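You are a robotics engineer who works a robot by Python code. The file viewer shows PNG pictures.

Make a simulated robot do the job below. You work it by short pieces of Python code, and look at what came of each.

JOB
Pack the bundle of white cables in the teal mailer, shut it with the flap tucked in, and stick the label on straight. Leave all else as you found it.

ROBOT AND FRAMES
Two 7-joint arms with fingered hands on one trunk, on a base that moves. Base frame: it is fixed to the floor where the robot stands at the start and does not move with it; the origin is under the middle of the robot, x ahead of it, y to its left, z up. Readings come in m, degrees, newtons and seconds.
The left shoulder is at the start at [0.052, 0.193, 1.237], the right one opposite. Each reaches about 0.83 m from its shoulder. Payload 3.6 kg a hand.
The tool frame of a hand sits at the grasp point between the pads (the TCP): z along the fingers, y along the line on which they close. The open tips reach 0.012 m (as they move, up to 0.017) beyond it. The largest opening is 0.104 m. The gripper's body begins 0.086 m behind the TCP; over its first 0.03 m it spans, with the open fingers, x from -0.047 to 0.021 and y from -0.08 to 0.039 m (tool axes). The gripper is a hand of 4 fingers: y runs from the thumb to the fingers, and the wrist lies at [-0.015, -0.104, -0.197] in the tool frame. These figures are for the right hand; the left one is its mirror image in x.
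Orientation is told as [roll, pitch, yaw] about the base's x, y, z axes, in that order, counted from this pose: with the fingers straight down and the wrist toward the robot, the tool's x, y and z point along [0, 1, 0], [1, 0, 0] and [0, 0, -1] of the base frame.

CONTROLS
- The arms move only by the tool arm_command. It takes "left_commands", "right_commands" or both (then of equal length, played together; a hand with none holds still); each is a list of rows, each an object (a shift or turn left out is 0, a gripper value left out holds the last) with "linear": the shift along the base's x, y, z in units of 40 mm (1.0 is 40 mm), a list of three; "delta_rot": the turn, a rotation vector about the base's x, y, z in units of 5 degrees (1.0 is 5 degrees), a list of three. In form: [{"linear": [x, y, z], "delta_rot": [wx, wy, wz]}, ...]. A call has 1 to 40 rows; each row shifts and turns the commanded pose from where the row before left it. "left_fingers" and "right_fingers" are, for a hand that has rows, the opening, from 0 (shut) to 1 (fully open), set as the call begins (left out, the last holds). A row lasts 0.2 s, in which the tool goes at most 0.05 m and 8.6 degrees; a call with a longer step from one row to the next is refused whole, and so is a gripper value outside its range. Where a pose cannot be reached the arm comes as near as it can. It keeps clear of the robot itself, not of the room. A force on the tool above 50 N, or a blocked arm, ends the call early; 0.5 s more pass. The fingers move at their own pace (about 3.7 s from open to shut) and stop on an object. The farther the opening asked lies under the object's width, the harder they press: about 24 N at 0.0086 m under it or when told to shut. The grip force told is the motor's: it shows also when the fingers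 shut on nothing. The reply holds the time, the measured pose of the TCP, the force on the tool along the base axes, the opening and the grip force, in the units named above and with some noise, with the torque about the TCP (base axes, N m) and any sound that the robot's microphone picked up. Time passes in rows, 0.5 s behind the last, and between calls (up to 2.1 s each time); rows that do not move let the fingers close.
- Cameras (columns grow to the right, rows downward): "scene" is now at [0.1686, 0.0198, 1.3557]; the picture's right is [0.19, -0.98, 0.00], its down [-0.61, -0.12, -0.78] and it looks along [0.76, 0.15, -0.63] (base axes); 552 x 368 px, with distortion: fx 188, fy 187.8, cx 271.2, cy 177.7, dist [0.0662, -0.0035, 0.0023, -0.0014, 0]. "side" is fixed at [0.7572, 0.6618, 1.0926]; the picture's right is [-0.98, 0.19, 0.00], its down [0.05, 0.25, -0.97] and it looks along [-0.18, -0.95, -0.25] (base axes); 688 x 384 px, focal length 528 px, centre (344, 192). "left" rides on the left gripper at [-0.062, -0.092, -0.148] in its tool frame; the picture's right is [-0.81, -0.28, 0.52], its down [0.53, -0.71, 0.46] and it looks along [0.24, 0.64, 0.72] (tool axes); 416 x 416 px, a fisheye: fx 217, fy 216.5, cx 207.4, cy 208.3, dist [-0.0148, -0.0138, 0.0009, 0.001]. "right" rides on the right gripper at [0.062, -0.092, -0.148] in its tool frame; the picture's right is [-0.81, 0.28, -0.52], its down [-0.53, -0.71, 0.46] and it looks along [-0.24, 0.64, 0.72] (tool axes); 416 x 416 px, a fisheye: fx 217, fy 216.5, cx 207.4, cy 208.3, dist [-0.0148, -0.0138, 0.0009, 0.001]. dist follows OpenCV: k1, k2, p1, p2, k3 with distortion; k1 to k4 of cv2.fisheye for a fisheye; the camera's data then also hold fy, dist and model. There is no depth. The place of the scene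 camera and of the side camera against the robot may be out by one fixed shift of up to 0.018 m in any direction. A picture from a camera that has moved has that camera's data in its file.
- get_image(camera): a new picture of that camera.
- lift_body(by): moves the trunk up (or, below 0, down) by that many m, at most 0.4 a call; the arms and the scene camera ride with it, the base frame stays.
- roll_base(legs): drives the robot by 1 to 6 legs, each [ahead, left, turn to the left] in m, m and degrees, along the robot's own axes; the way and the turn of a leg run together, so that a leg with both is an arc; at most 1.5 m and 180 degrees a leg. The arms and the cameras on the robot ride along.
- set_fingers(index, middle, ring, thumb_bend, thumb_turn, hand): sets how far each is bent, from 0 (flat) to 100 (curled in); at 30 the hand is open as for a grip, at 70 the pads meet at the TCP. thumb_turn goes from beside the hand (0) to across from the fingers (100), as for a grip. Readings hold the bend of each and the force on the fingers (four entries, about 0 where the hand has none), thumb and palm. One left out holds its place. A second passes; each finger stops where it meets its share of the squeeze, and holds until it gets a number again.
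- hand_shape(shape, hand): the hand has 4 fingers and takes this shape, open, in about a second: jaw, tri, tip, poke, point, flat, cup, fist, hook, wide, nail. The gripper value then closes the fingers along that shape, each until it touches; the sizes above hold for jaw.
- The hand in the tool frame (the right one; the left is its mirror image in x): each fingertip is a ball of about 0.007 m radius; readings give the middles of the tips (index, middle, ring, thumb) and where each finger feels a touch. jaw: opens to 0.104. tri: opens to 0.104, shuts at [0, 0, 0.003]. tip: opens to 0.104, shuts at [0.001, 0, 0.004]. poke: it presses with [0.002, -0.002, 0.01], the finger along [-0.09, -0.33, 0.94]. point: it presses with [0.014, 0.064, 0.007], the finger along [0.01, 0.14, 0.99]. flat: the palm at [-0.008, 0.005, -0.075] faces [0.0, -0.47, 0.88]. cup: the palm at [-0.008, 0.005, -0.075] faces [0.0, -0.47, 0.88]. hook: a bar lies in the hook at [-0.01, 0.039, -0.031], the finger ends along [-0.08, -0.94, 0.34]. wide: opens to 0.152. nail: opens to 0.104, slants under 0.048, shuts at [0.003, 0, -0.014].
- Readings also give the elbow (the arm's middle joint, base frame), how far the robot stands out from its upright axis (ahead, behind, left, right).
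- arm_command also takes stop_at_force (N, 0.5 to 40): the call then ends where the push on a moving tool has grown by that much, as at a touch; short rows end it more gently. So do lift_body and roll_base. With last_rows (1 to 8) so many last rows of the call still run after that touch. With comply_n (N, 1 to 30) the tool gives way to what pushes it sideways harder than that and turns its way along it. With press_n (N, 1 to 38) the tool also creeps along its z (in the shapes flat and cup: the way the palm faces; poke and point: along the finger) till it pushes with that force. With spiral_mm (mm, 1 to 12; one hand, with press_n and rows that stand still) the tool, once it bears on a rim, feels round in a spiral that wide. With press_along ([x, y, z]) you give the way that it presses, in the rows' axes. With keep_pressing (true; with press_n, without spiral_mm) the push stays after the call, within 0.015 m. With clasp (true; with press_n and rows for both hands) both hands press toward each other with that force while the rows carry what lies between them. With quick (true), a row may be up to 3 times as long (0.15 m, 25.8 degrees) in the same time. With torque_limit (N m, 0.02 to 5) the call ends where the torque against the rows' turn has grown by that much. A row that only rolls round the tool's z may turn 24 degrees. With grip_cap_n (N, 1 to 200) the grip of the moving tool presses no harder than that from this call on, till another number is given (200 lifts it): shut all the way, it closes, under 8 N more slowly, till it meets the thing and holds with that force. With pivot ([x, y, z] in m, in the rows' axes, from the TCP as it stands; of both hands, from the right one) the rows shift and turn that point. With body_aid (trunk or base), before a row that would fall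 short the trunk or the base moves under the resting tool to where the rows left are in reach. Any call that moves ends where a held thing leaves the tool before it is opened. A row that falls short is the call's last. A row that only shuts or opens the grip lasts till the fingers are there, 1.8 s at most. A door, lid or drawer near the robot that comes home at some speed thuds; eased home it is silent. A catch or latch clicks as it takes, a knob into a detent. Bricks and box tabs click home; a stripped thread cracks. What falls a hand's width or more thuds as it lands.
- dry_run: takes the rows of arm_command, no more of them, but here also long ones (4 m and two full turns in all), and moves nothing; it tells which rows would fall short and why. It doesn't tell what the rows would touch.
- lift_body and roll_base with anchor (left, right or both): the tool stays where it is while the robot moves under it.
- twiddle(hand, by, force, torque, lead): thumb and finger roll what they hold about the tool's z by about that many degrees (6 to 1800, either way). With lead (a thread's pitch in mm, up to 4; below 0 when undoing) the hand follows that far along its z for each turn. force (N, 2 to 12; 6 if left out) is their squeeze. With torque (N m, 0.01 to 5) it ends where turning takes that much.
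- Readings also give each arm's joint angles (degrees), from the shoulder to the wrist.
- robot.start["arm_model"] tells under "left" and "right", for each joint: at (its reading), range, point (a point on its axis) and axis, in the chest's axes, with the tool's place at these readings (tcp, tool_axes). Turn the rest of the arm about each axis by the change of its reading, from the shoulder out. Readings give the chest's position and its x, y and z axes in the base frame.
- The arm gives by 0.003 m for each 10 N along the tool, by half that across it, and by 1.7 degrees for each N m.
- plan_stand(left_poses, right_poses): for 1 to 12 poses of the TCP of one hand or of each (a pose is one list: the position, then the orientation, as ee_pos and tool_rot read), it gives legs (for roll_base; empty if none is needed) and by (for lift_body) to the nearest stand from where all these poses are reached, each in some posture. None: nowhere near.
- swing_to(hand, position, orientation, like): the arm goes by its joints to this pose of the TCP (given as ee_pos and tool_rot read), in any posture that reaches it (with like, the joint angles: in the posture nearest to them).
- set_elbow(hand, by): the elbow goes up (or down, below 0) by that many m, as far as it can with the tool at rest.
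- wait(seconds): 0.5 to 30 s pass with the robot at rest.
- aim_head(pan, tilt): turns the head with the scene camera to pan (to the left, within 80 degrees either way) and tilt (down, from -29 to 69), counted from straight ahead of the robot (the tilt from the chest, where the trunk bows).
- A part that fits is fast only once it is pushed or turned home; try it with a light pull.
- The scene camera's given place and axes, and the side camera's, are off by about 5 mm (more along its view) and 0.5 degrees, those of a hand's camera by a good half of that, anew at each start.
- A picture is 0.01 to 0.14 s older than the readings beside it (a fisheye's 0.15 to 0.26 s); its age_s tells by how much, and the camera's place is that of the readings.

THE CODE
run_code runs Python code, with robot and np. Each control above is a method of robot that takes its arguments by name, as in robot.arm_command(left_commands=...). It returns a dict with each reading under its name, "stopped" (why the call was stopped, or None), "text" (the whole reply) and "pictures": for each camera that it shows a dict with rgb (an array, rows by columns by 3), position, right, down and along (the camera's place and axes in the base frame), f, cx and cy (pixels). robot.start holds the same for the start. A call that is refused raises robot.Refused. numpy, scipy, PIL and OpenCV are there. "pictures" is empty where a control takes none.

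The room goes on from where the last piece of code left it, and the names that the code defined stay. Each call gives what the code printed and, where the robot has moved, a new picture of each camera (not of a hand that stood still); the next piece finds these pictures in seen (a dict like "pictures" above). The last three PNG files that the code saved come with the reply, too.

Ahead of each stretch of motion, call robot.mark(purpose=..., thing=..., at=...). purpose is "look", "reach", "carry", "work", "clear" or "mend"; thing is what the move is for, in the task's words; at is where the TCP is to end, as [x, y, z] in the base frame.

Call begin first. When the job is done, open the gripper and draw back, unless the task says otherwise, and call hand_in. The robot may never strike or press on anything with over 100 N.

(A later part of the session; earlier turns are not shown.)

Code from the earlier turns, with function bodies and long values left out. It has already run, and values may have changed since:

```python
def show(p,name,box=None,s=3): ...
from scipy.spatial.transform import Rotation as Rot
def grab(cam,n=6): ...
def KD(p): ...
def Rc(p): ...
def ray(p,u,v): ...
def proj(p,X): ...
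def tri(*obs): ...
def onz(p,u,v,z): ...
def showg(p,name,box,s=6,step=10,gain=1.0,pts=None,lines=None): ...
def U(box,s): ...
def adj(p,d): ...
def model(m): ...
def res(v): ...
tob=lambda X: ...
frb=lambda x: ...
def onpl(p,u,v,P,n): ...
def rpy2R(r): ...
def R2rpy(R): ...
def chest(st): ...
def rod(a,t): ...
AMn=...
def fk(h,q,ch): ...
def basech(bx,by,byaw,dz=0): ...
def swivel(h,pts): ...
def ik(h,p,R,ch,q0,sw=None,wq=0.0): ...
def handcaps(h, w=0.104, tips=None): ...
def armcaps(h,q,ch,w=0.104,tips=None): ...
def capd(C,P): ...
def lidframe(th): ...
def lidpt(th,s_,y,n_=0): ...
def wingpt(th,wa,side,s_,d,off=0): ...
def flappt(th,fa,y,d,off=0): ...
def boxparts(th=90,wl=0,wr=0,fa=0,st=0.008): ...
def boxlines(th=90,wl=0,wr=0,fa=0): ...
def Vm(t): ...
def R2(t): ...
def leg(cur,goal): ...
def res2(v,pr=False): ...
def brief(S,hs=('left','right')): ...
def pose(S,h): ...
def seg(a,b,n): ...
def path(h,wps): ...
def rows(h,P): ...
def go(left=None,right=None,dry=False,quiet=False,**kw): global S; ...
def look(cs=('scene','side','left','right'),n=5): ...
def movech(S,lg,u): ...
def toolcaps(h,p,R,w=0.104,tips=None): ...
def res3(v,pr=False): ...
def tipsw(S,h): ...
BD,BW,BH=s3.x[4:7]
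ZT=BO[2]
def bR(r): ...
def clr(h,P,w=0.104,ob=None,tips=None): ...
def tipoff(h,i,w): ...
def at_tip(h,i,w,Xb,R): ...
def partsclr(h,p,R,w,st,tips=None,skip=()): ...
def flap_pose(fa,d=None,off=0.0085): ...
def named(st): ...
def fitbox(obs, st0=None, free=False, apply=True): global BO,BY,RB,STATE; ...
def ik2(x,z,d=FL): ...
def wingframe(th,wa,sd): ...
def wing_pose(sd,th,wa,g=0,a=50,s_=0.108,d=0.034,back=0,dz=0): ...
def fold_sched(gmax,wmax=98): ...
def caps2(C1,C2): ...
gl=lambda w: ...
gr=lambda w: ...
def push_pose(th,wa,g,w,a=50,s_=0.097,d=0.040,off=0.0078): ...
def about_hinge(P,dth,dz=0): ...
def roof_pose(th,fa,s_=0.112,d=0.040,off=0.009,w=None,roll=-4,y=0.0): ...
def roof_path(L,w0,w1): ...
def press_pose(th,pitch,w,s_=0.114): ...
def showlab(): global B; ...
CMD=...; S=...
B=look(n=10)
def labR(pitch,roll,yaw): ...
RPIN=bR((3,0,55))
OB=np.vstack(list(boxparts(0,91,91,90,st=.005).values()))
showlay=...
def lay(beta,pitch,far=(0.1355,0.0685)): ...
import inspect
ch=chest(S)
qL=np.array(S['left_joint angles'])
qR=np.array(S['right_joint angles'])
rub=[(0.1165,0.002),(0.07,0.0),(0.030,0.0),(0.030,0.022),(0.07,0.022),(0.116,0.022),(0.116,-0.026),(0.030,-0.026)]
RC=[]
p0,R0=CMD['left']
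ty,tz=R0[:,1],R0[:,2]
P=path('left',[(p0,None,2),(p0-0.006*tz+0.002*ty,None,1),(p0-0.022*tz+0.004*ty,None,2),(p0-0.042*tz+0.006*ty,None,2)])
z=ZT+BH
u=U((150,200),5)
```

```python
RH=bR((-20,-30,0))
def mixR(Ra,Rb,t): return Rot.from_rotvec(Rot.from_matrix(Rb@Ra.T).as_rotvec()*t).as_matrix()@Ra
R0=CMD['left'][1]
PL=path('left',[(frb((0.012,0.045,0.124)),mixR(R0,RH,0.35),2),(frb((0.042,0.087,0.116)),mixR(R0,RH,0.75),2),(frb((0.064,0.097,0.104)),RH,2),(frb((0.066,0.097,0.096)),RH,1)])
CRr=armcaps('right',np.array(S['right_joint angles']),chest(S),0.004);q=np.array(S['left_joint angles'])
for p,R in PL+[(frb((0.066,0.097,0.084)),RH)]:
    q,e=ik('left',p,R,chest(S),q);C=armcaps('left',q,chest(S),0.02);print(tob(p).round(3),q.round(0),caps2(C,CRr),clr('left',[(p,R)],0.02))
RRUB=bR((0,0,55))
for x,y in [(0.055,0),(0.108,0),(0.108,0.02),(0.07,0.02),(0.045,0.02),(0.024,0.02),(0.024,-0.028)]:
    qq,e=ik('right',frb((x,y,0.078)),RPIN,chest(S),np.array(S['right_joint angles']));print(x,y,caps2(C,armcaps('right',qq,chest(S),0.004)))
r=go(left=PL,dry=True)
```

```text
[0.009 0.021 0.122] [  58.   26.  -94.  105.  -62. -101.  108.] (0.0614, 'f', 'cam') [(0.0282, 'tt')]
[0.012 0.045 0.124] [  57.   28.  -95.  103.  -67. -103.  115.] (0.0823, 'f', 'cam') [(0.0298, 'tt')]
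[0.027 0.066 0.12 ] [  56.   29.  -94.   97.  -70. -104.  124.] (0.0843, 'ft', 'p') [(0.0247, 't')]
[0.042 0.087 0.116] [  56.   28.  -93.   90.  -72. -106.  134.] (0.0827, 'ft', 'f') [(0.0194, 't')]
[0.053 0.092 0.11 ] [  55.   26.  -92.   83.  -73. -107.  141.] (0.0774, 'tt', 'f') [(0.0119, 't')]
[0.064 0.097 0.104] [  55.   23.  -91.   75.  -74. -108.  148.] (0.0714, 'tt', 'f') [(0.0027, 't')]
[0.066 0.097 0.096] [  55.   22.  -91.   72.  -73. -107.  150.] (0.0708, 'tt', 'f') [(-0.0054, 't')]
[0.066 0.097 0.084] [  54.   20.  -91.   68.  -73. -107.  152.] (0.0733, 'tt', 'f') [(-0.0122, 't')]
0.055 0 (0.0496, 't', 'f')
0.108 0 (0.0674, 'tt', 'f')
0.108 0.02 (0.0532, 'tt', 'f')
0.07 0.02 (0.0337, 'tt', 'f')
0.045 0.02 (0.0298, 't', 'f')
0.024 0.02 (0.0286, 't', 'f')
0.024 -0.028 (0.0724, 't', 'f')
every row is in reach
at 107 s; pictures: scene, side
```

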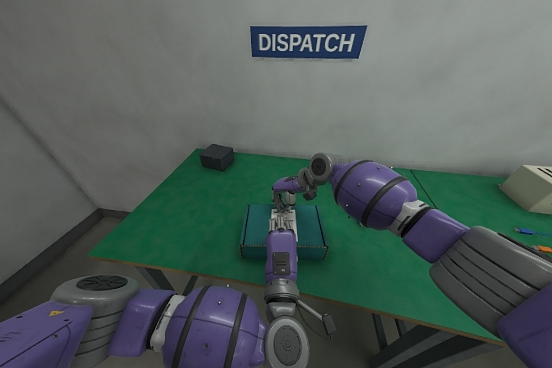

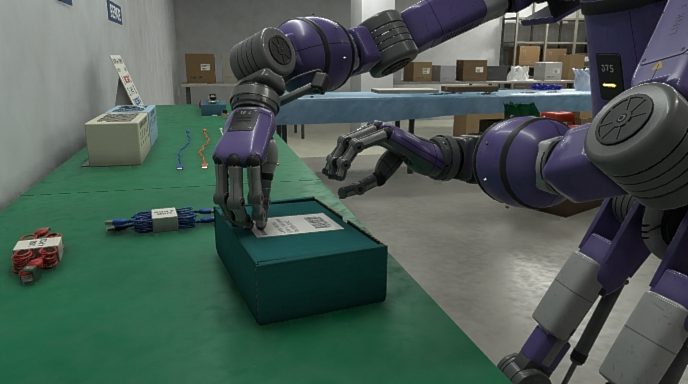

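```python
ob=np.array([tob(x) for x in OB]);print(ob.min(0),ob.max(0),len(ob))
OB2=np.array([frb((x,y,BH)) for x in np.linspace(-0.003,0.152,32) for y in np.linspace(-0.121,0.121,49)])
print(clr('left',PL+[(frb((0.066,0.097,0.084)),RH)],0.02,OB2))
print([tob(frb((0.066,0.097,0.096))+RH@np.array(t)).round(4) for t in S['left_fingertips']])
```

```text
[-0.    -0.121  0.   ] [0.1552 0.121  0.0689] 5663
[(0.0287, 'tt'), (0.0302, 'tt'), (0.0252, 't'), (0.0198, 't'), (0.0122, 't'), (0.0029, 't'), (-0.0052, 't'), (-0.0111, 't')]
[array([0.0719, 0.0999, 0.1142]), array([0.0711, 0.114 , 0.1056]), array([0.0682, 0.1291, 0.0989]), array([0.0673, 0.0887, 0.0786])]
at 107 s; pictures: none, as the robot has not moved
```

```python
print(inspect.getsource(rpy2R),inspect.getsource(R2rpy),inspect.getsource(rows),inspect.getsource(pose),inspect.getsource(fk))
R0=np.array([[0,1,0],[1,0,0],[0,0,-1.]])
print(R2rpy(CMD['left'][1]),S['left_tool_rot'],R2rpy(CMD['right'][1]),S['right_tool_rot'],R2rpy(RPIN))
RH=bR((-20,-30,0));Rc=CMD['left'][1]
PL=path('left',[(frb((0.012,0.045,0.124)),mixR(Rc,RH,0.35),2),(frb((0.042,0.087,0.116)),mixR(Rc,RH,0.75),2),(frb((0.064,0.097,0.104)),RH,2),(frb((0.066,0.097,0.094)),RH,1)])
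q=np.array(S['left_joint angles'])
for p,R in PL+[(frb((0.066,0.097,0.084)),RH)]:
    q,e=ik('left',p,R,chest(S),q);Cl=armcaps('left',q,chest(S),0.02);print(tob(p).round(3),q.round(0),caps2(Cl,CRr),clr('left',[(p,R)],0.02))
for x,y in [(0.055,0),(0.108,0),(0.108,0.02),(0.07,0.02),(0.045,0.02),(0.024,0.02),(0.024,-0.028)]:
    qq,e=ik('right',frb((x,y,0.078)),RPIN,chest(S),np.array(S['right_joint angles']));print(x,y,caps2(Cl,armcaps('right',qq,chest(S),0.004)))
print([tob(frb((0.066,0.097,0.094))+RH@np.array(t)).round(4) for t in S['left_fingertips']])
r=go(left=PL,dry=True)
```

```text
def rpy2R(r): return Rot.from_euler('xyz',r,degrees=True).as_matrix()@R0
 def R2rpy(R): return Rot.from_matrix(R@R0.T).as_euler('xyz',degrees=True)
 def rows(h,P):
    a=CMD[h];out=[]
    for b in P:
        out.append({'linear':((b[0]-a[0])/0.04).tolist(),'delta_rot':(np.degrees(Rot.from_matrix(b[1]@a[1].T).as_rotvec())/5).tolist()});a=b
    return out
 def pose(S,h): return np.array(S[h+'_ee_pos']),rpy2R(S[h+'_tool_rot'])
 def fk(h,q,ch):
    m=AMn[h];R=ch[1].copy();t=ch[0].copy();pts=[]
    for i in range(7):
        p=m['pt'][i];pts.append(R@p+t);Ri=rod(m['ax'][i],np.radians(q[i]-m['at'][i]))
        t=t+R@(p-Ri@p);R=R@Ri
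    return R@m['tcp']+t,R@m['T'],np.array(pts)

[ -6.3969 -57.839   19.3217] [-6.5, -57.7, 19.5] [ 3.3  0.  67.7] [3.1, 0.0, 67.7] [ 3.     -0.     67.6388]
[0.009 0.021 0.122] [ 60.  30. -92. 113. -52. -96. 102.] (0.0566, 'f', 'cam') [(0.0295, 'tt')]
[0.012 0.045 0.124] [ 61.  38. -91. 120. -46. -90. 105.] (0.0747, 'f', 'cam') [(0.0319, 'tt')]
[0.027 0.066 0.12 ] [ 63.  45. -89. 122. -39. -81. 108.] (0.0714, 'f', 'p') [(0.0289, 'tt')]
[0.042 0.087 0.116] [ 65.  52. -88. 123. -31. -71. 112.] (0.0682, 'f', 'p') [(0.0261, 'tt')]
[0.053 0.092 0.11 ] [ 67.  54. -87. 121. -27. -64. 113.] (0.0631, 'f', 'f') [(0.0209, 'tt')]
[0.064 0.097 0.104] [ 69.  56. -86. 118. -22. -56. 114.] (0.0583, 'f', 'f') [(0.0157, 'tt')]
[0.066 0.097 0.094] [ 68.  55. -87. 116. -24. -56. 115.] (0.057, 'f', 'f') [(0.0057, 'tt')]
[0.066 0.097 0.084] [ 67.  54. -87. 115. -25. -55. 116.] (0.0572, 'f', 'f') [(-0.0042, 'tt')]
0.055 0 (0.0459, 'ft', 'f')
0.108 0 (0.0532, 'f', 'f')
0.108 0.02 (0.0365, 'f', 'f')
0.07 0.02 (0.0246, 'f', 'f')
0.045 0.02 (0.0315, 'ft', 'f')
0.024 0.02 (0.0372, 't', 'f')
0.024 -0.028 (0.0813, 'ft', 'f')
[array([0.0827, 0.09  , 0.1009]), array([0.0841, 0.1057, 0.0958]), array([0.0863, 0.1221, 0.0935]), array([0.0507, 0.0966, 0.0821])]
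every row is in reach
at 107 s; pictures: scene, side
```

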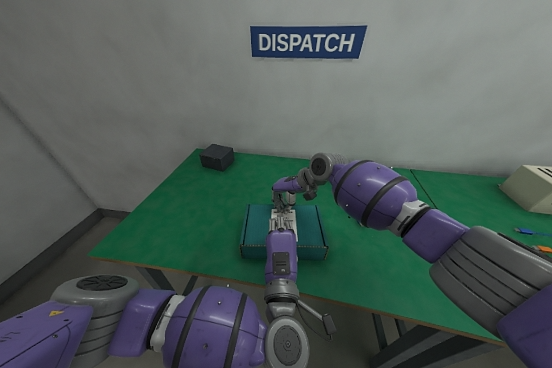

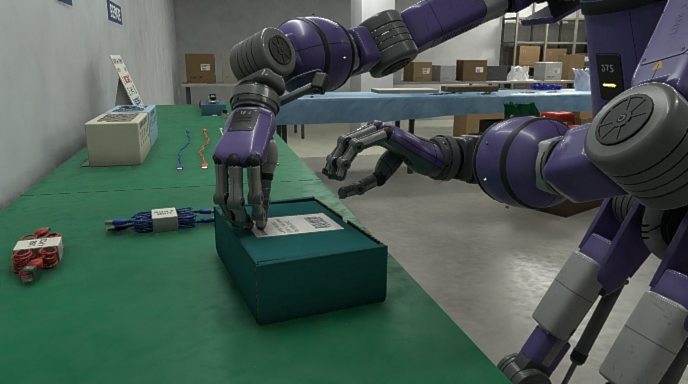

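```python
robot.mark(purpose='reach',thing='teal mailer',at=frb((0.066,0.097,0.082)).round(3).tolist())
go(left=PL)
if not S['stopped']:
    go(left=path('left',[(frb((0.066,0.097,0.074)),None,5)]),stop_at_force=10)
brief(S,['right'])
print(tob(pose(S,'left')[0]).round(4),[tob(t).round(4) for t in tipsw(S,'left')])
showlay(sb=(225,150,395,275),rb=(0,130,280,410))
```

```text
t 109.5 stopped None base [0.1626, -0.0827, 3.3]
left p [0.6757, 0.089, 0.8967] r [-20.2, -29.7, 12.8] F [0.6, -0.3, -0.3] w 0.0203 g 0.0 ff [0.0, 0.1, 0.0, 0.1, 0.0, 0.0] q [67.0, 55.3, -84.6, 116.4, -22.9, -54.8, 114.2] sw 87
  > right_touch: [-, [-0.0103, 0.0069, 0.0121], -, -]
  > left joints allow a turn about the tool's z of: [310.0, -120.0]
  > stops so far: 1
t 111.1 stopped stopped in row 5 (left hand): the force on the tool changed by as much as was asked; the commanded pose now lies on the row's line, as far along as the tool got base [0.1627, -0.0827, 3.3]
left p [0.6758, 0.0886, 0.887] r [-20.2, -29.8, 12.8] F [0.6, 0.5, 3.9] w 0.0211 g 0.0 ff [0.0, 0.1, 0.1, 0.1, 4.6, 0.1] q [65.4, 54.7, -84.0, 115.0, -24.6, -54.1, 114.9] sw 87
  > left_touch: [-, -, -, [0.0053, -0.0179, 0.0108]]
  > right_touch: [-, [-0.012, 0.0061, 0.0117], -, -]
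  > left joints allow a turn about the tool's z of: [320.0, -130.0]
  > stops so far: 1
  > stopped in row 5 (left hand): the force on the tool changed by as much as was asked; the commanded pose now lies on the row's line, as far along as the tool got
t 111.1 stopped stopped in row 5 (left hand): the force on the tool changed by as much as was asked; the commanded pose now lies on the row's line, as far along as the tool got base [0.1627, -0.0827, 3.3]
right p [0.7451, 0.0039, 0.883] r [3.2, 0.0, 67.6] F [1.4, 0.7, 2.0] w 0.0041 g 0.1 ff [0.0, 2.1, 0.0, 0.0, 0.0, 0.0] q [84.3, 10.0, -67.9, 56.1, 78.3, -55.9, -28.5] sw 63
  > left_touch: [-, -, -, [0.0053, -0.0179, 0.0108]]
  > right_touch: [-, [-0.012, 0.0061, 0.0117], -, -]
  > left joints allow a turn about the tool's z of: [320.0, -130.0]
  > stops so far: 1
  > stopped in row 5 (left hand): the force on the tool changed by as much as was asked; the commanded pose now lies on the row's line, as far along as the tool got
[0.0681 0.0994 0.0856] [array([0.0848, 0.0924, 0.0925]), array([0.0862, 0.1081, 0.0873]), array([0.0883, 0.1245, 0.0849]), array([0.0538, 0.0981, 0.0762])]
Traceback (most recent call last):
  File "code75", line 7, in <module>
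    showlay(sb=(225,150,395,275),rb=(0,130,280,410))
    ~~~~~~~^^^^^^^^^^^^^^^^^^^^^^^^^^^^^^^^^^^^^^^^^
  File "code62", line 17, in showlay
    B=look(n=10);showg(B['side'],'a.png',sb,8,10,1.5);showg(B['left'],'b.png',lb,5,10,1.9);showg(B['right'],'c.png',rb,4,20,1.5)
  File "code20", line 2, in look
    def look(cs=('scene','side','left','right'),n=5): return {c:adj(grab(c,n),CAL[c]) for c in cs}
                                                                ~~~^^^^^^^^^^^^^^^^^^
  File "code4", line 11, in adj
    q=dict(p);R=Rc(p)
                ~~^^^
TypeError: 'numpy.ndarray' object is not callable
at 111 s; pictures: scene, left, side
```

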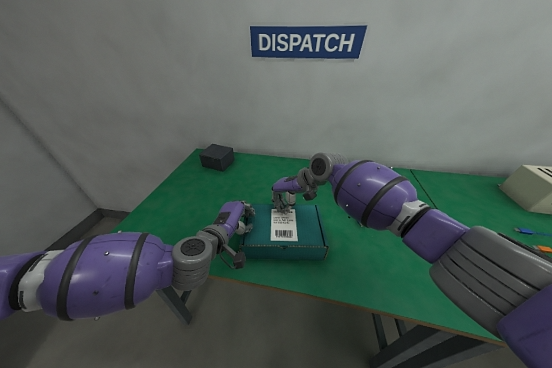

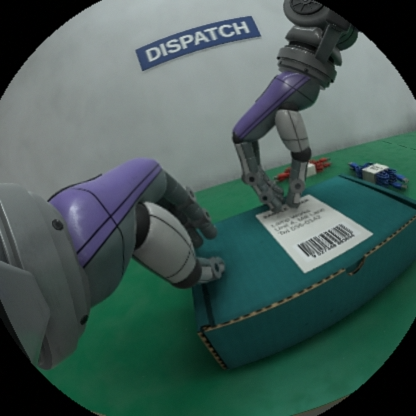

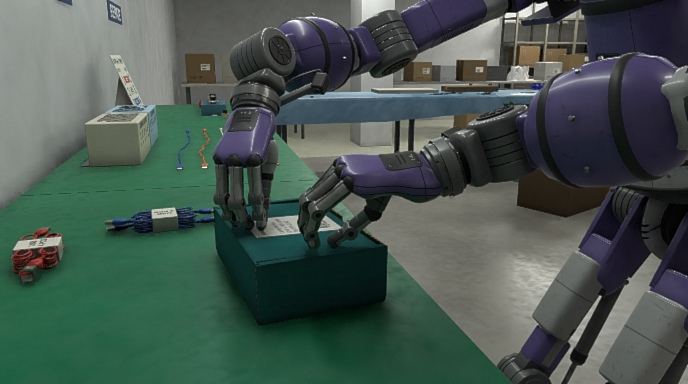

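```python
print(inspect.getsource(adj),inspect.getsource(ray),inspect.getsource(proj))
RRUB=bR((1,0,55))
robot.mark(purpose='work',thing='label',at=frb((0.04,-0.002,0.077)).round(3).tolist())
pr=tob(CMD['right'][0]);plf=tob(CMD['left'][0])
PR=path('right',[(frb(pr+[0,0,0.006]),None,1),(frb((0.09,0,0.092)),RRUB,1),(frb((0.055,-0.002,0.091)),RRUB,1),(frb((0.04,-0.002,0.085)),RRUB,1)])
PL=path('left',[(frb(plf+[0,0,-0.0028]),None,4)])
go(left=PL,right=PR)
if not S['stopped']:
    go(right=path('right',[(frb((0.04,-0.002,0.071)),None,4)]),stop_at_force=7)
print(tob(pose(S,'right')[0]).round(4),[tob(t).round(4) for t in tipsw(S,'right')])
```

```text
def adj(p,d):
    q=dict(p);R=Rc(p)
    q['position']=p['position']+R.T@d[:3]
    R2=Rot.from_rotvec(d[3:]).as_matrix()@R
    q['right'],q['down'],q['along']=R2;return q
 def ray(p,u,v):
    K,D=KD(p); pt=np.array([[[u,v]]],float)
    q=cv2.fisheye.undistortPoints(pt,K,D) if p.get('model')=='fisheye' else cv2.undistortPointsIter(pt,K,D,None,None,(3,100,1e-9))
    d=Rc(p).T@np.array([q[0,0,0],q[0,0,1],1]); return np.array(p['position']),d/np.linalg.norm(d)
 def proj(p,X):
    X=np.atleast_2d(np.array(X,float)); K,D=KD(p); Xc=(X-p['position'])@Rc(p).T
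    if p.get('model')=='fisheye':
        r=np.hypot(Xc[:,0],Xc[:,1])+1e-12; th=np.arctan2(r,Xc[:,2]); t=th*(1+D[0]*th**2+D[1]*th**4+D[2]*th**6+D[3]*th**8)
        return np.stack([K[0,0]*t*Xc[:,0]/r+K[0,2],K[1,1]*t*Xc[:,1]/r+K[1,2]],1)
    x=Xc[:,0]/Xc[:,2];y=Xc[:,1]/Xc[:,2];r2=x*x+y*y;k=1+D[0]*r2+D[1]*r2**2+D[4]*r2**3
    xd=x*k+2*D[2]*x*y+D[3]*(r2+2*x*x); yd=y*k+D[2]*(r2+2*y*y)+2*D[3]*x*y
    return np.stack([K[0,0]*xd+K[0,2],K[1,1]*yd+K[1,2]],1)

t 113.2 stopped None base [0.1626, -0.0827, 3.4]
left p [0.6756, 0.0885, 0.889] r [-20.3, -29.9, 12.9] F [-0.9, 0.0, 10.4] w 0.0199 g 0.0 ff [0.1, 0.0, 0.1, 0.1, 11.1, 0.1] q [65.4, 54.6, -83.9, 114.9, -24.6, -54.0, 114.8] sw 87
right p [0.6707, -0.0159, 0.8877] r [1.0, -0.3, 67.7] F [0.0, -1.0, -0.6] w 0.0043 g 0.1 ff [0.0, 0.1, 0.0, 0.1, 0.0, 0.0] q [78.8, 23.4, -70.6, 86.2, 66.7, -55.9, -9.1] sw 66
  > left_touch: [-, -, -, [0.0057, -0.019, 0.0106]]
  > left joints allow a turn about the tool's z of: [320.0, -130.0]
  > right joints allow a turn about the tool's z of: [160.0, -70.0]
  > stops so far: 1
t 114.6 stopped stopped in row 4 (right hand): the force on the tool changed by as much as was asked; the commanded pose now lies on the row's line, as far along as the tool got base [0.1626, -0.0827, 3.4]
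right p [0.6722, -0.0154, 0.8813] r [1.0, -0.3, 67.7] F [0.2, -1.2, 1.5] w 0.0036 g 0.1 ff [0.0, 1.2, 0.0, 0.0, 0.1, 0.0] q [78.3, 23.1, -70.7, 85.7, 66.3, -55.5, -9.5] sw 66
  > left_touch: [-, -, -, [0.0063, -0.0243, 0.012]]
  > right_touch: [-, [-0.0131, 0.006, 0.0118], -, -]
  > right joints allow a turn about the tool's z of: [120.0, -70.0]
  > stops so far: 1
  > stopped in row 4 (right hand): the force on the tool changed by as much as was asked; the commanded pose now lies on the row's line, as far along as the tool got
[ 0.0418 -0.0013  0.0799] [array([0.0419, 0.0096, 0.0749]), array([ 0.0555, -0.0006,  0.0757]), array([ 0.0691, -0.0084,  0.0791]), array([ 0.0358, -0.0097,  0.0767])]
at 115 s; pictures: scene, right, left, side
```

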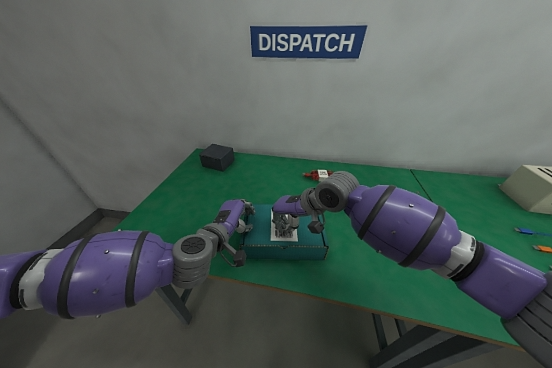

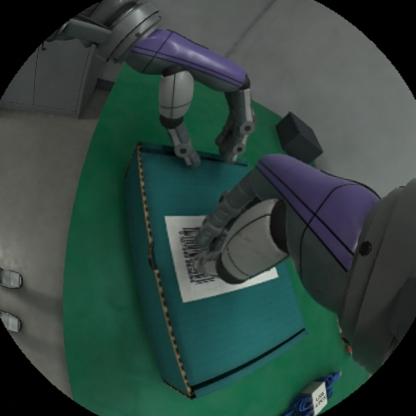

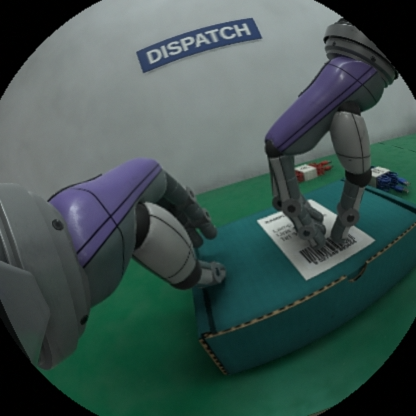

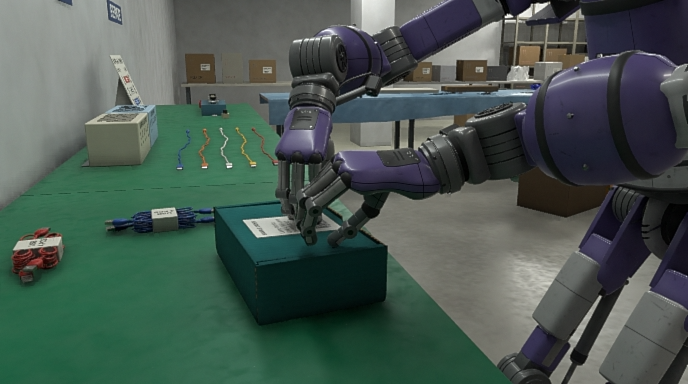

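```python
def Rc(p): return np.array([p['right'],p['down'],p['along']])
B0=look(n=10)
pr=tob(CMD['right'][0]);print(pr)
go(right=path('right',[(frb(pr),None,3),(frb(pr+[0.014,0,0.0003]),None,3)]),press_n=5)
brief(S,['left'])
print(tob(pose(S,'right')[0]).round(4),[tob(t).round(4) for t in tipsw(S,'right')])
B=look(n=10)
showg(B0['side'],'a.png',(205,185,395,335),6,10,1.5);showg(B['side'],'b.png',(205,185,395,335),6,10,1.5);showg(B['left'],'c.png',(180,160,416,380),5,10,1.7)
```

```text
[ 0.0418 -0.0013  0.0799]
t 116.3 stopped None base [0.1626, -0.0827, 3.4]
right p [0.6846, -0.0113, 0.8811] r [1.1, -0.3, 67.7] F [-0.9, -0.5, 4.3] w 0.0032 g 0.1 ff [0.0, 3.4, 0.0, 0.0, 0.8, 0.0] q [79.1, 21.2, -70.2, 81.3, 68.0, -55.2, -12.4] sw 65
  > left_touch: [-, -, -, [0.0059, -0.0213, 0.0116]]
  > right_touch: [-, [-0.0147, 0.0048, 0.0103], -, [0.0026, -0.0132, 0.0116]]
  > right joints allow a turn about the tool's z of: [150.0, -60.0]
  > stops so far: 1
t 116.3 stopped None base [0.1626, -0.0827, 3.4]
left p [0.6753, 0.0887, 0.8905] r [-20.3, -30.2, 12.8] F [-1.2, 0.8, 3.0] w 0.021 g 0.0 ff [0.0, 0.0, 0.1, 0.0, 3.3, 0.1] q [65.4, 54.6, -83.7, 115.0, -24.6, -54.1, 114.7] sw 87
  > left_touch: [-, -, -, [0.0059, -0.0213, 0.0116]]
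  > right_touch: [-, [-0.0147, 0.0048, 0.0103], -, [0.0026, -0.0132, 0.0116]]
  > right joints allow a turn about the tool's z of: [150.0, -60.0]
  > stops so far: 1
[ 0.0548 -0.      0.0797] [array([0.0549, 0.0109, 0.0747]), array([0.0679, 0.0006, 0.0754]), array([ 0.0821, -0.0072,  0.0788]), array([ 0.0488, -0.0084,  0.0765])]
at 116 s; pictures: scene, right, side, a.png, b.png, c.png
```

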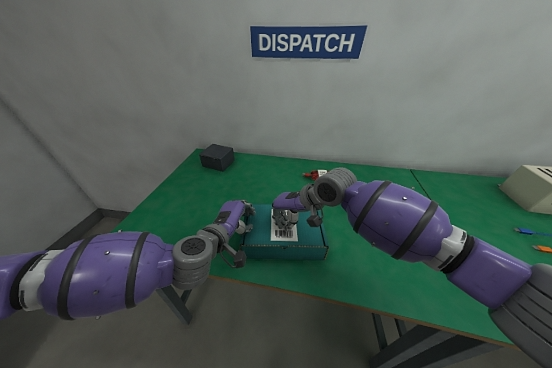

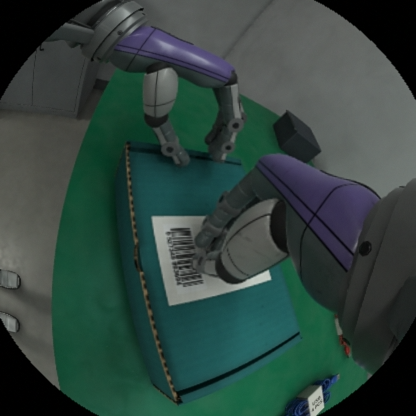

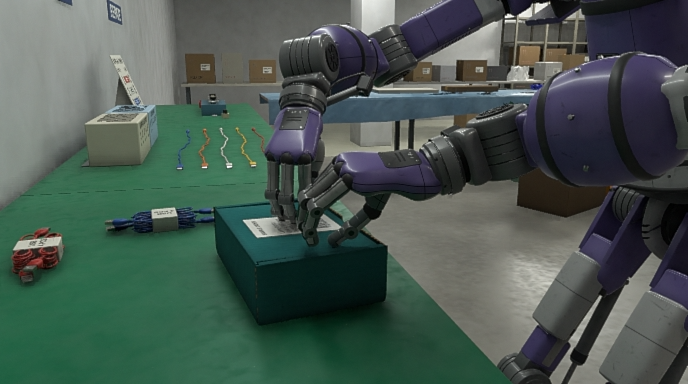

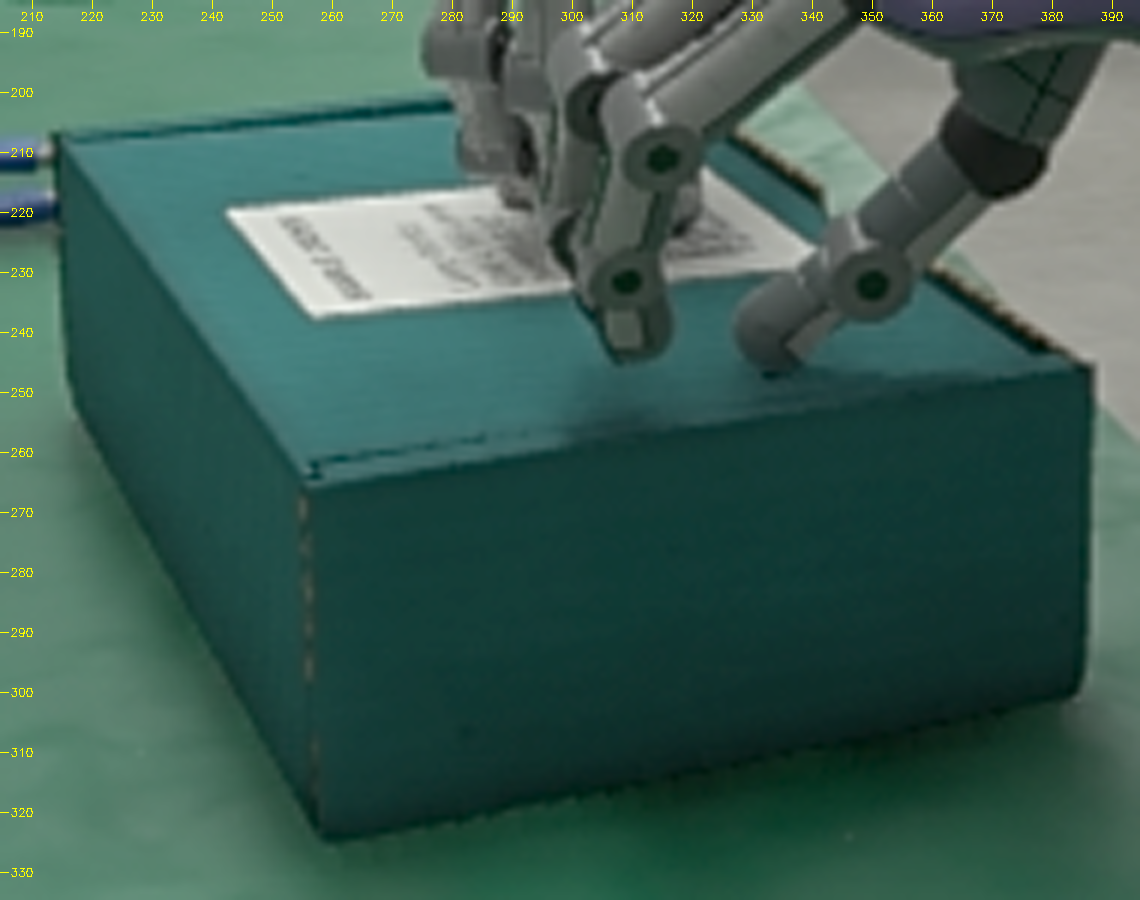

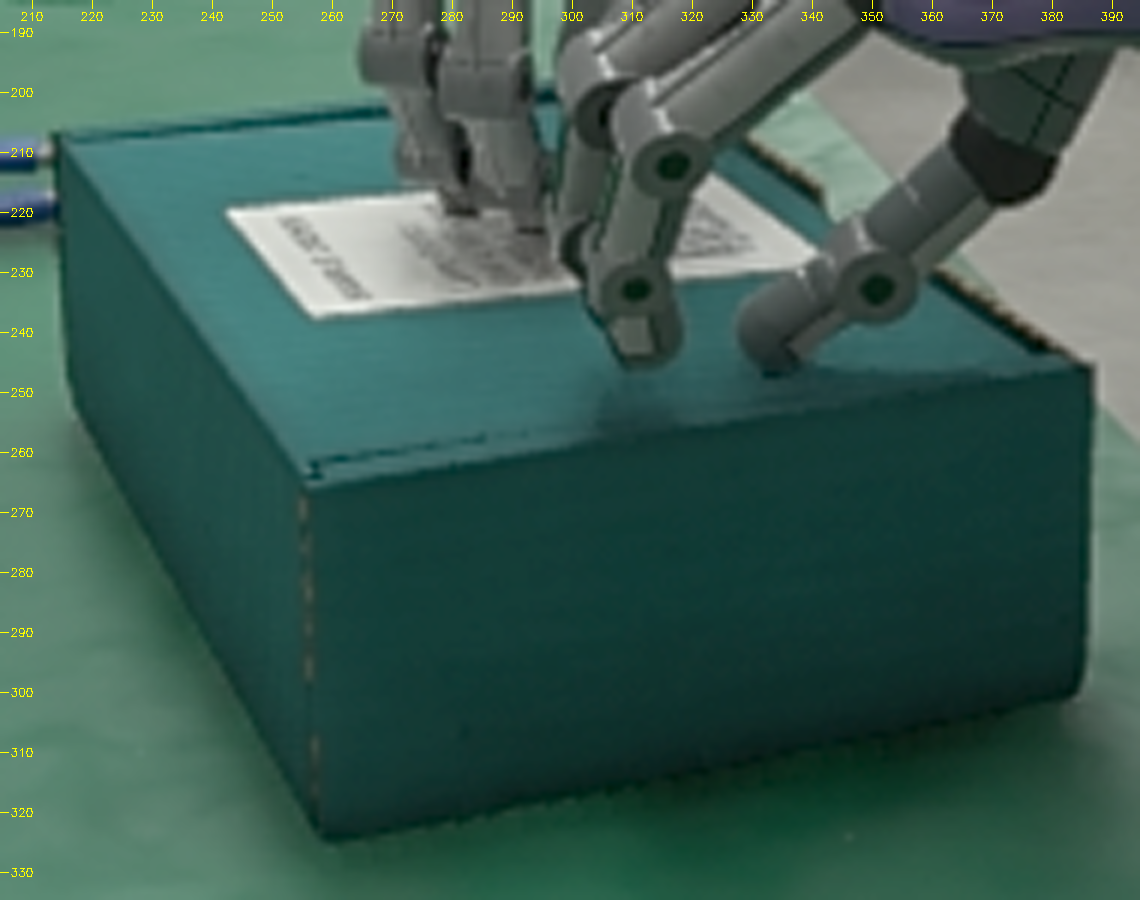

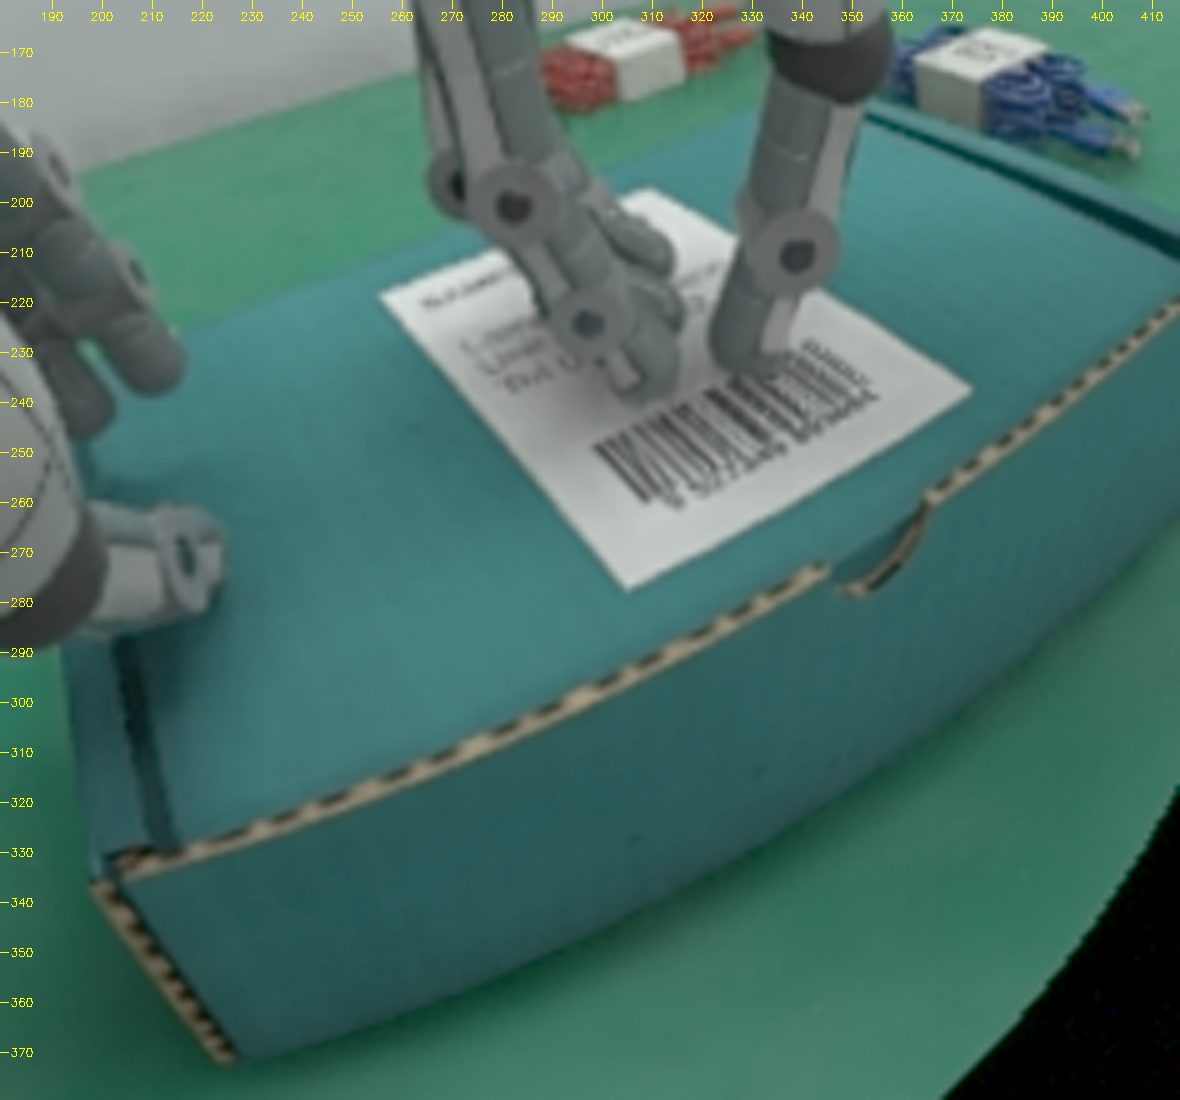

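```python
pr=tob(CMD['right'][0]);zf=lambda x:pr[2]+(x-pr[0])*0.016
wp=[(0.102,0.0,4),(0.110,0.012,1),(0.108,0.025,1),(0.034,0.026,7),(0.028,0.018,1),(0.028,-0.016,3),(0.032,-0.022,1),(0.110,-0.022,7)]
PR=path('right',[(frb((x,y,zf(x))),None,n) for x,y,n in wp])
r=go(right=PR,dry=True)
if 'every row is in reach' in r['text']:
    robot.mark(purpose='work',thing='label',at=PR[-1][0].round(3).tolist())
    PL=[CMD['left']]*len(PR)
    go(left=PL,right=PR,press_n=7,press_along=[0,0,-1])
    print(tob(pose(S,'right')[0]).round(4),[tob(t).round(4) for t in tipsw(S,'right')])
    B=look(n=10)
    showg(B['side'],'a.png',(205,185,395,335),6,10,1.5);showg(B['left'],'b.png',(180,160,416,380),5,10,1.7);showg(B['right'],'c.png',(0,110,300,410),4,20,1.5)
```

```text
every row is in reach
t 121.8 stopped None base [0.1626, -0.0827, 3.3]
left p [0.6768, 0.089, 0.8889] r [-20.4, -30.2, 12.8] F [-0.1, 0.6, 6.0] w 0.0214 g 0.2 ff [0.0, 0.1, 0.0, 0.1, 6.6, 0.1] q [65.0, 54.4, -83.4, 114.6, -25.1, -53.9, 114.9] sw 87
right p [0.7434, -0.0219, 0.883] r [1.0, 0.0, 67.6] F [-2.7, -2.1, 9.1] w 0.0015 g 0.0 ff [1.3, 2.2, 0.0, 0.0, 5.4, 0.1] q [81.9, 14.5, -65.6, 62.3, 74.8, -56.6, -27.7] sw 62
  > left_touch: [-, -, -, [0.006, -0.0188, 0.0107]]
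  > right_touch: [[0.004, 0.0109, 0.0121], [-0.0157, 0.0066, 0.0105], -, [0.0036, -0.0132, 0.0129]]
  > left joints allow a turn about the tool's z of: [320.0, -130.0]
  > right joints allow a turn about the tool's z of: [130.0, -30.0]
  > stops so far: 1
[ 0.1099 -0.0232  0.0816] [array([ 0.1107, -0.0113,  0.0775]), array([ 0.1242, -0.022 ,  0.0773]), array([ 0.1372, -0.0304,  0.0807]), array([ 0.1038, -0.0316,  0.0785])]
at 122 s; pictures: scene, right, side, a.png, b.png, c.png
```

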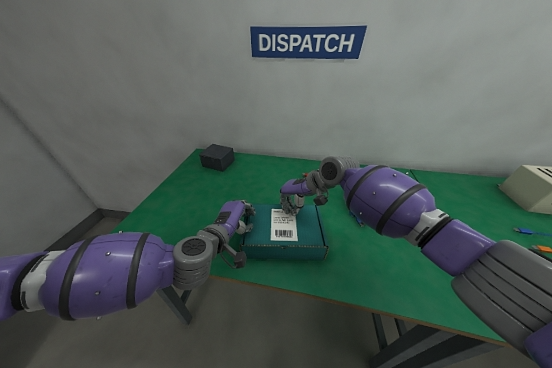

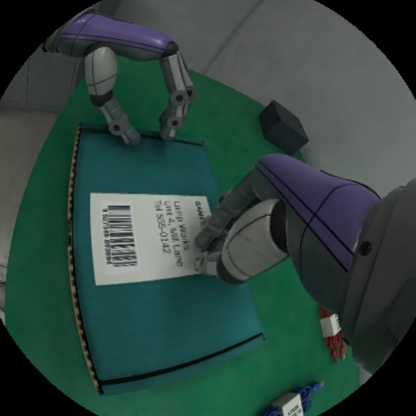

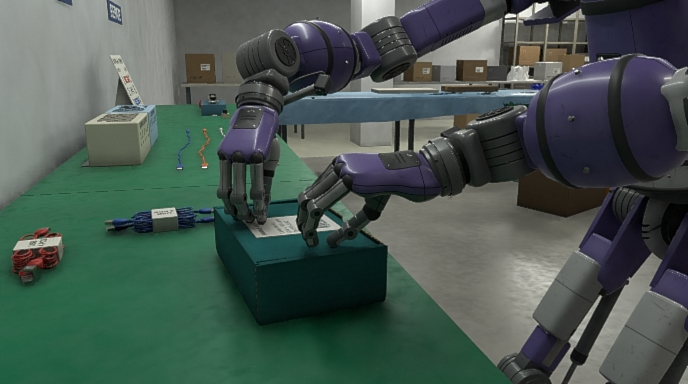

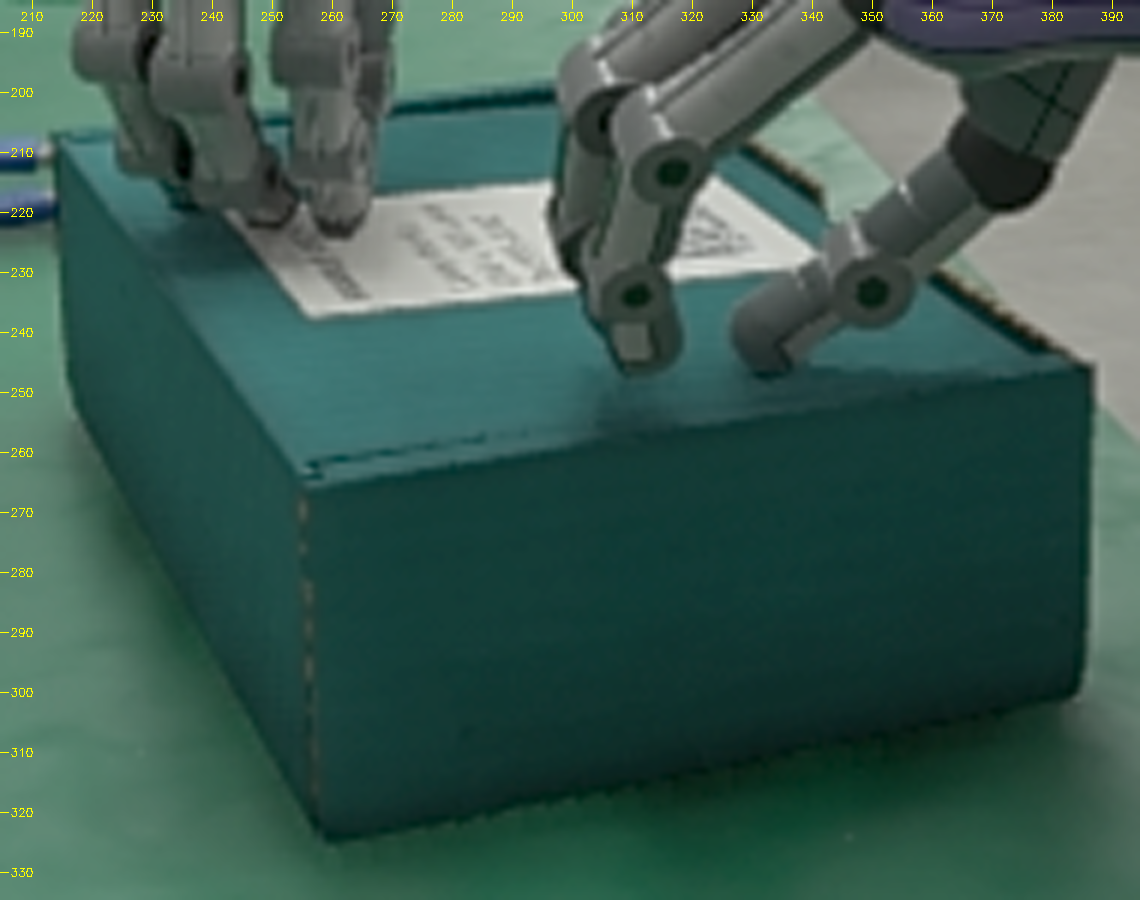

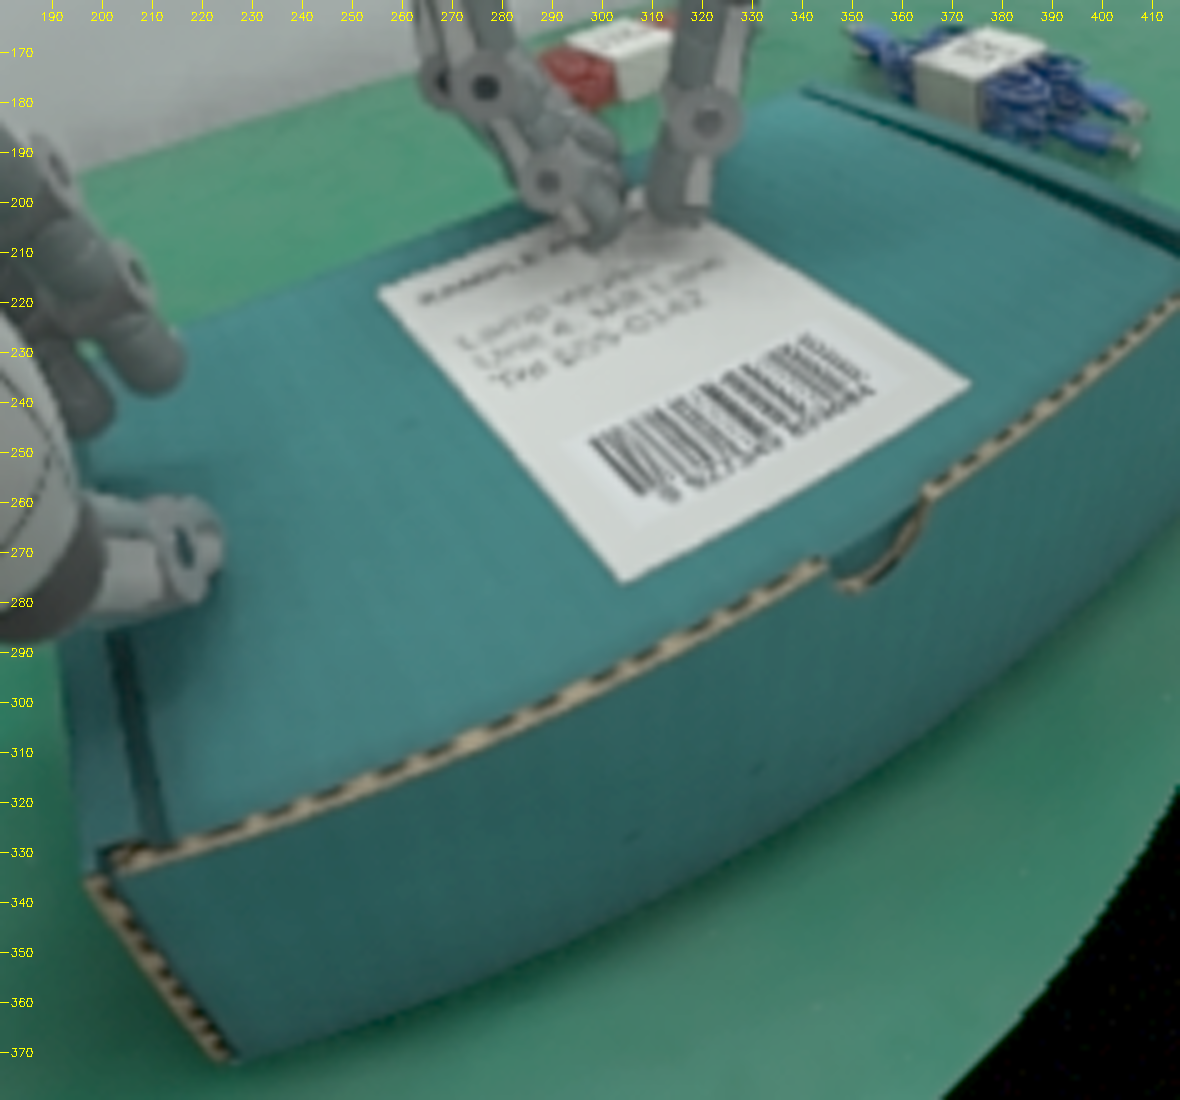

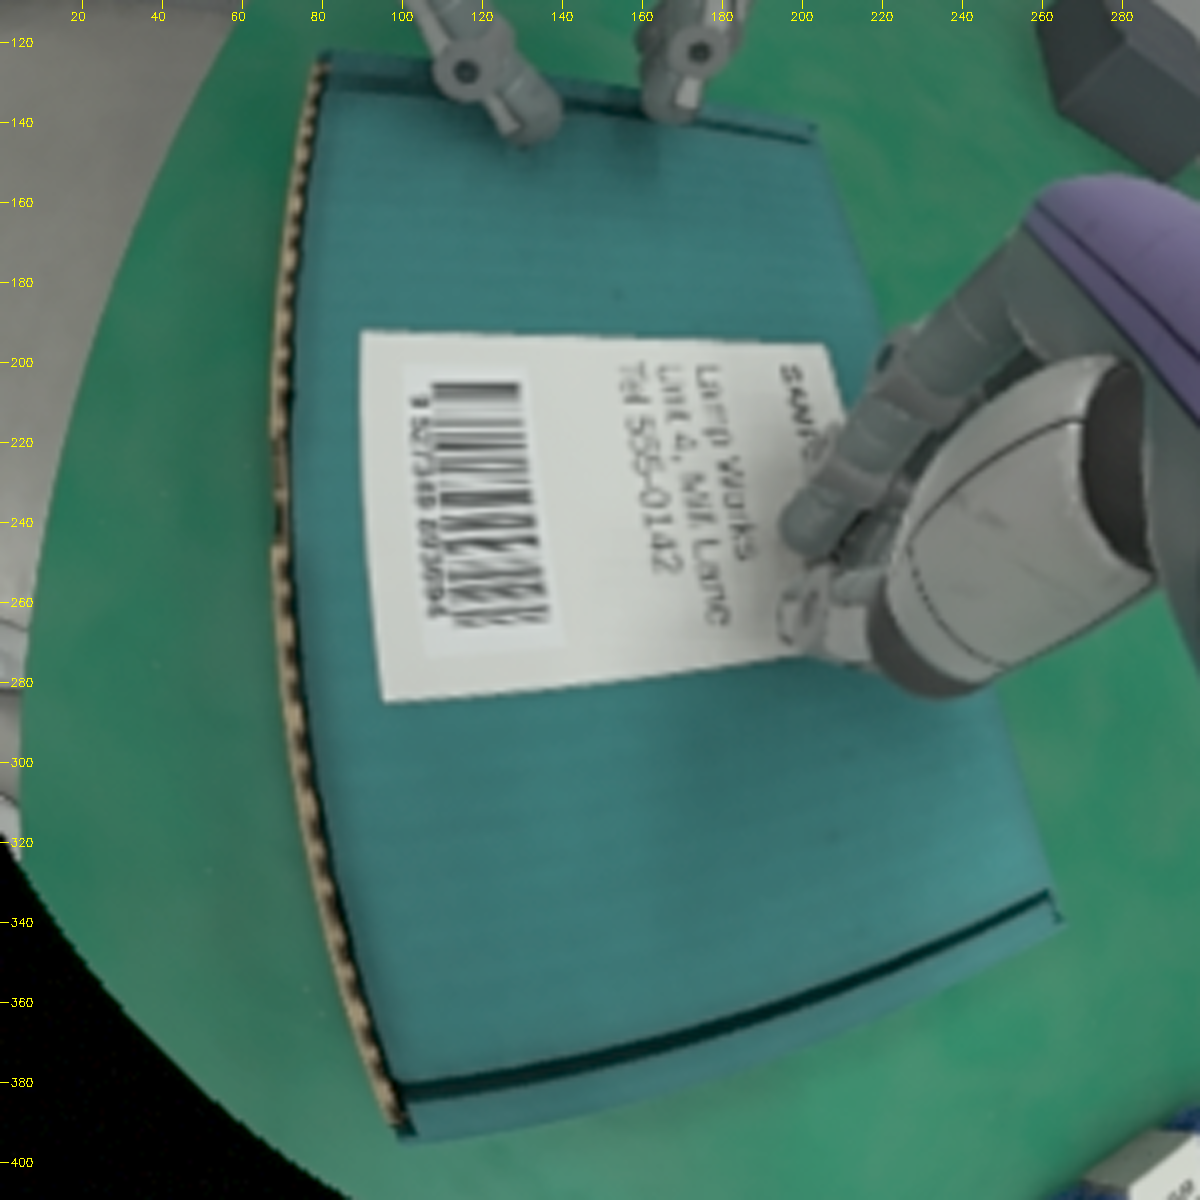

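```python
pr=tob(CMD['right'][0]);plf=tob(CMD['left'][0])
PR=path('right',[(frb(pr+[0,0,0.012]),None,1),(frb(pr+[-0.003,-0.01,0.06]),None,2),(frb((0.07,-0.10,0.20)),None,4),(frb((0.02,-0.19,0.235)),None,5)])
PL=path('left',[(frb(plf+[0,0,0.012]),None,1),(frb(plf+[-0.002,0.01,0.06]),None,2),(frb((0.055,0.15,0.20)),None,4),(frb((0.04,0.20,0.235)),None,5)])
r=go(left=PL,right=PR,dry=True)
if 'every row is in reach' in r['text']:
    robot.mark(purpose='clear',thing='teal mailer',at=PR[-1][0].round(3).tolist())
    go(left=PL,right=PR,left_fingers=1.0,right_fingers=1.0)
    B=look(n=10)
    showg(B['side'],'a.png',(205,185,395,335),6,10,1.5);showg(B['scene'],'b.png',(180,130,400,290),6,10,1.5);showg(B['right'],'c.png',(0,110,300,410),4,20,1.5)
```

```text
every row is in reach
t 124.7 stopped None base [0.1626, -0.0827, 3.4]
left p [0.6267, 0.1817, 1.0329] r [-20.2, -30.2, 13.0] F [-0.1, 0.6, -0.3] w 0.0968 g 0.0 ff [0.1, 0.0, 0.0, 0.1, 0.1, 0.0] q [75.4, 84.5, -76.5, 137.2, -2.6, -45.5, 106.4] sw 97
right p [0.693, -0.2051, 1.0315] r [0.9, -0.1, 67.7] F [-0.4, 0.3, 0.1] w 0.0984 g 0.1 ff [0.1, 0.0, 0.1, 0.1, 0.1, 0.1] q [85.3, 47.5, -53.6, 95.0, 89.5, -73.9, -24.7] sw 66
  > left joints allow a turn about the tool's z of: [40.0, -100.0]
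  > right joints allow a turn about the tool's z of: [210.0, -140.0]
  > stops so far: 1
at 150 s; pictures: scene, right, left, side, a.png, b.png, c.png
```

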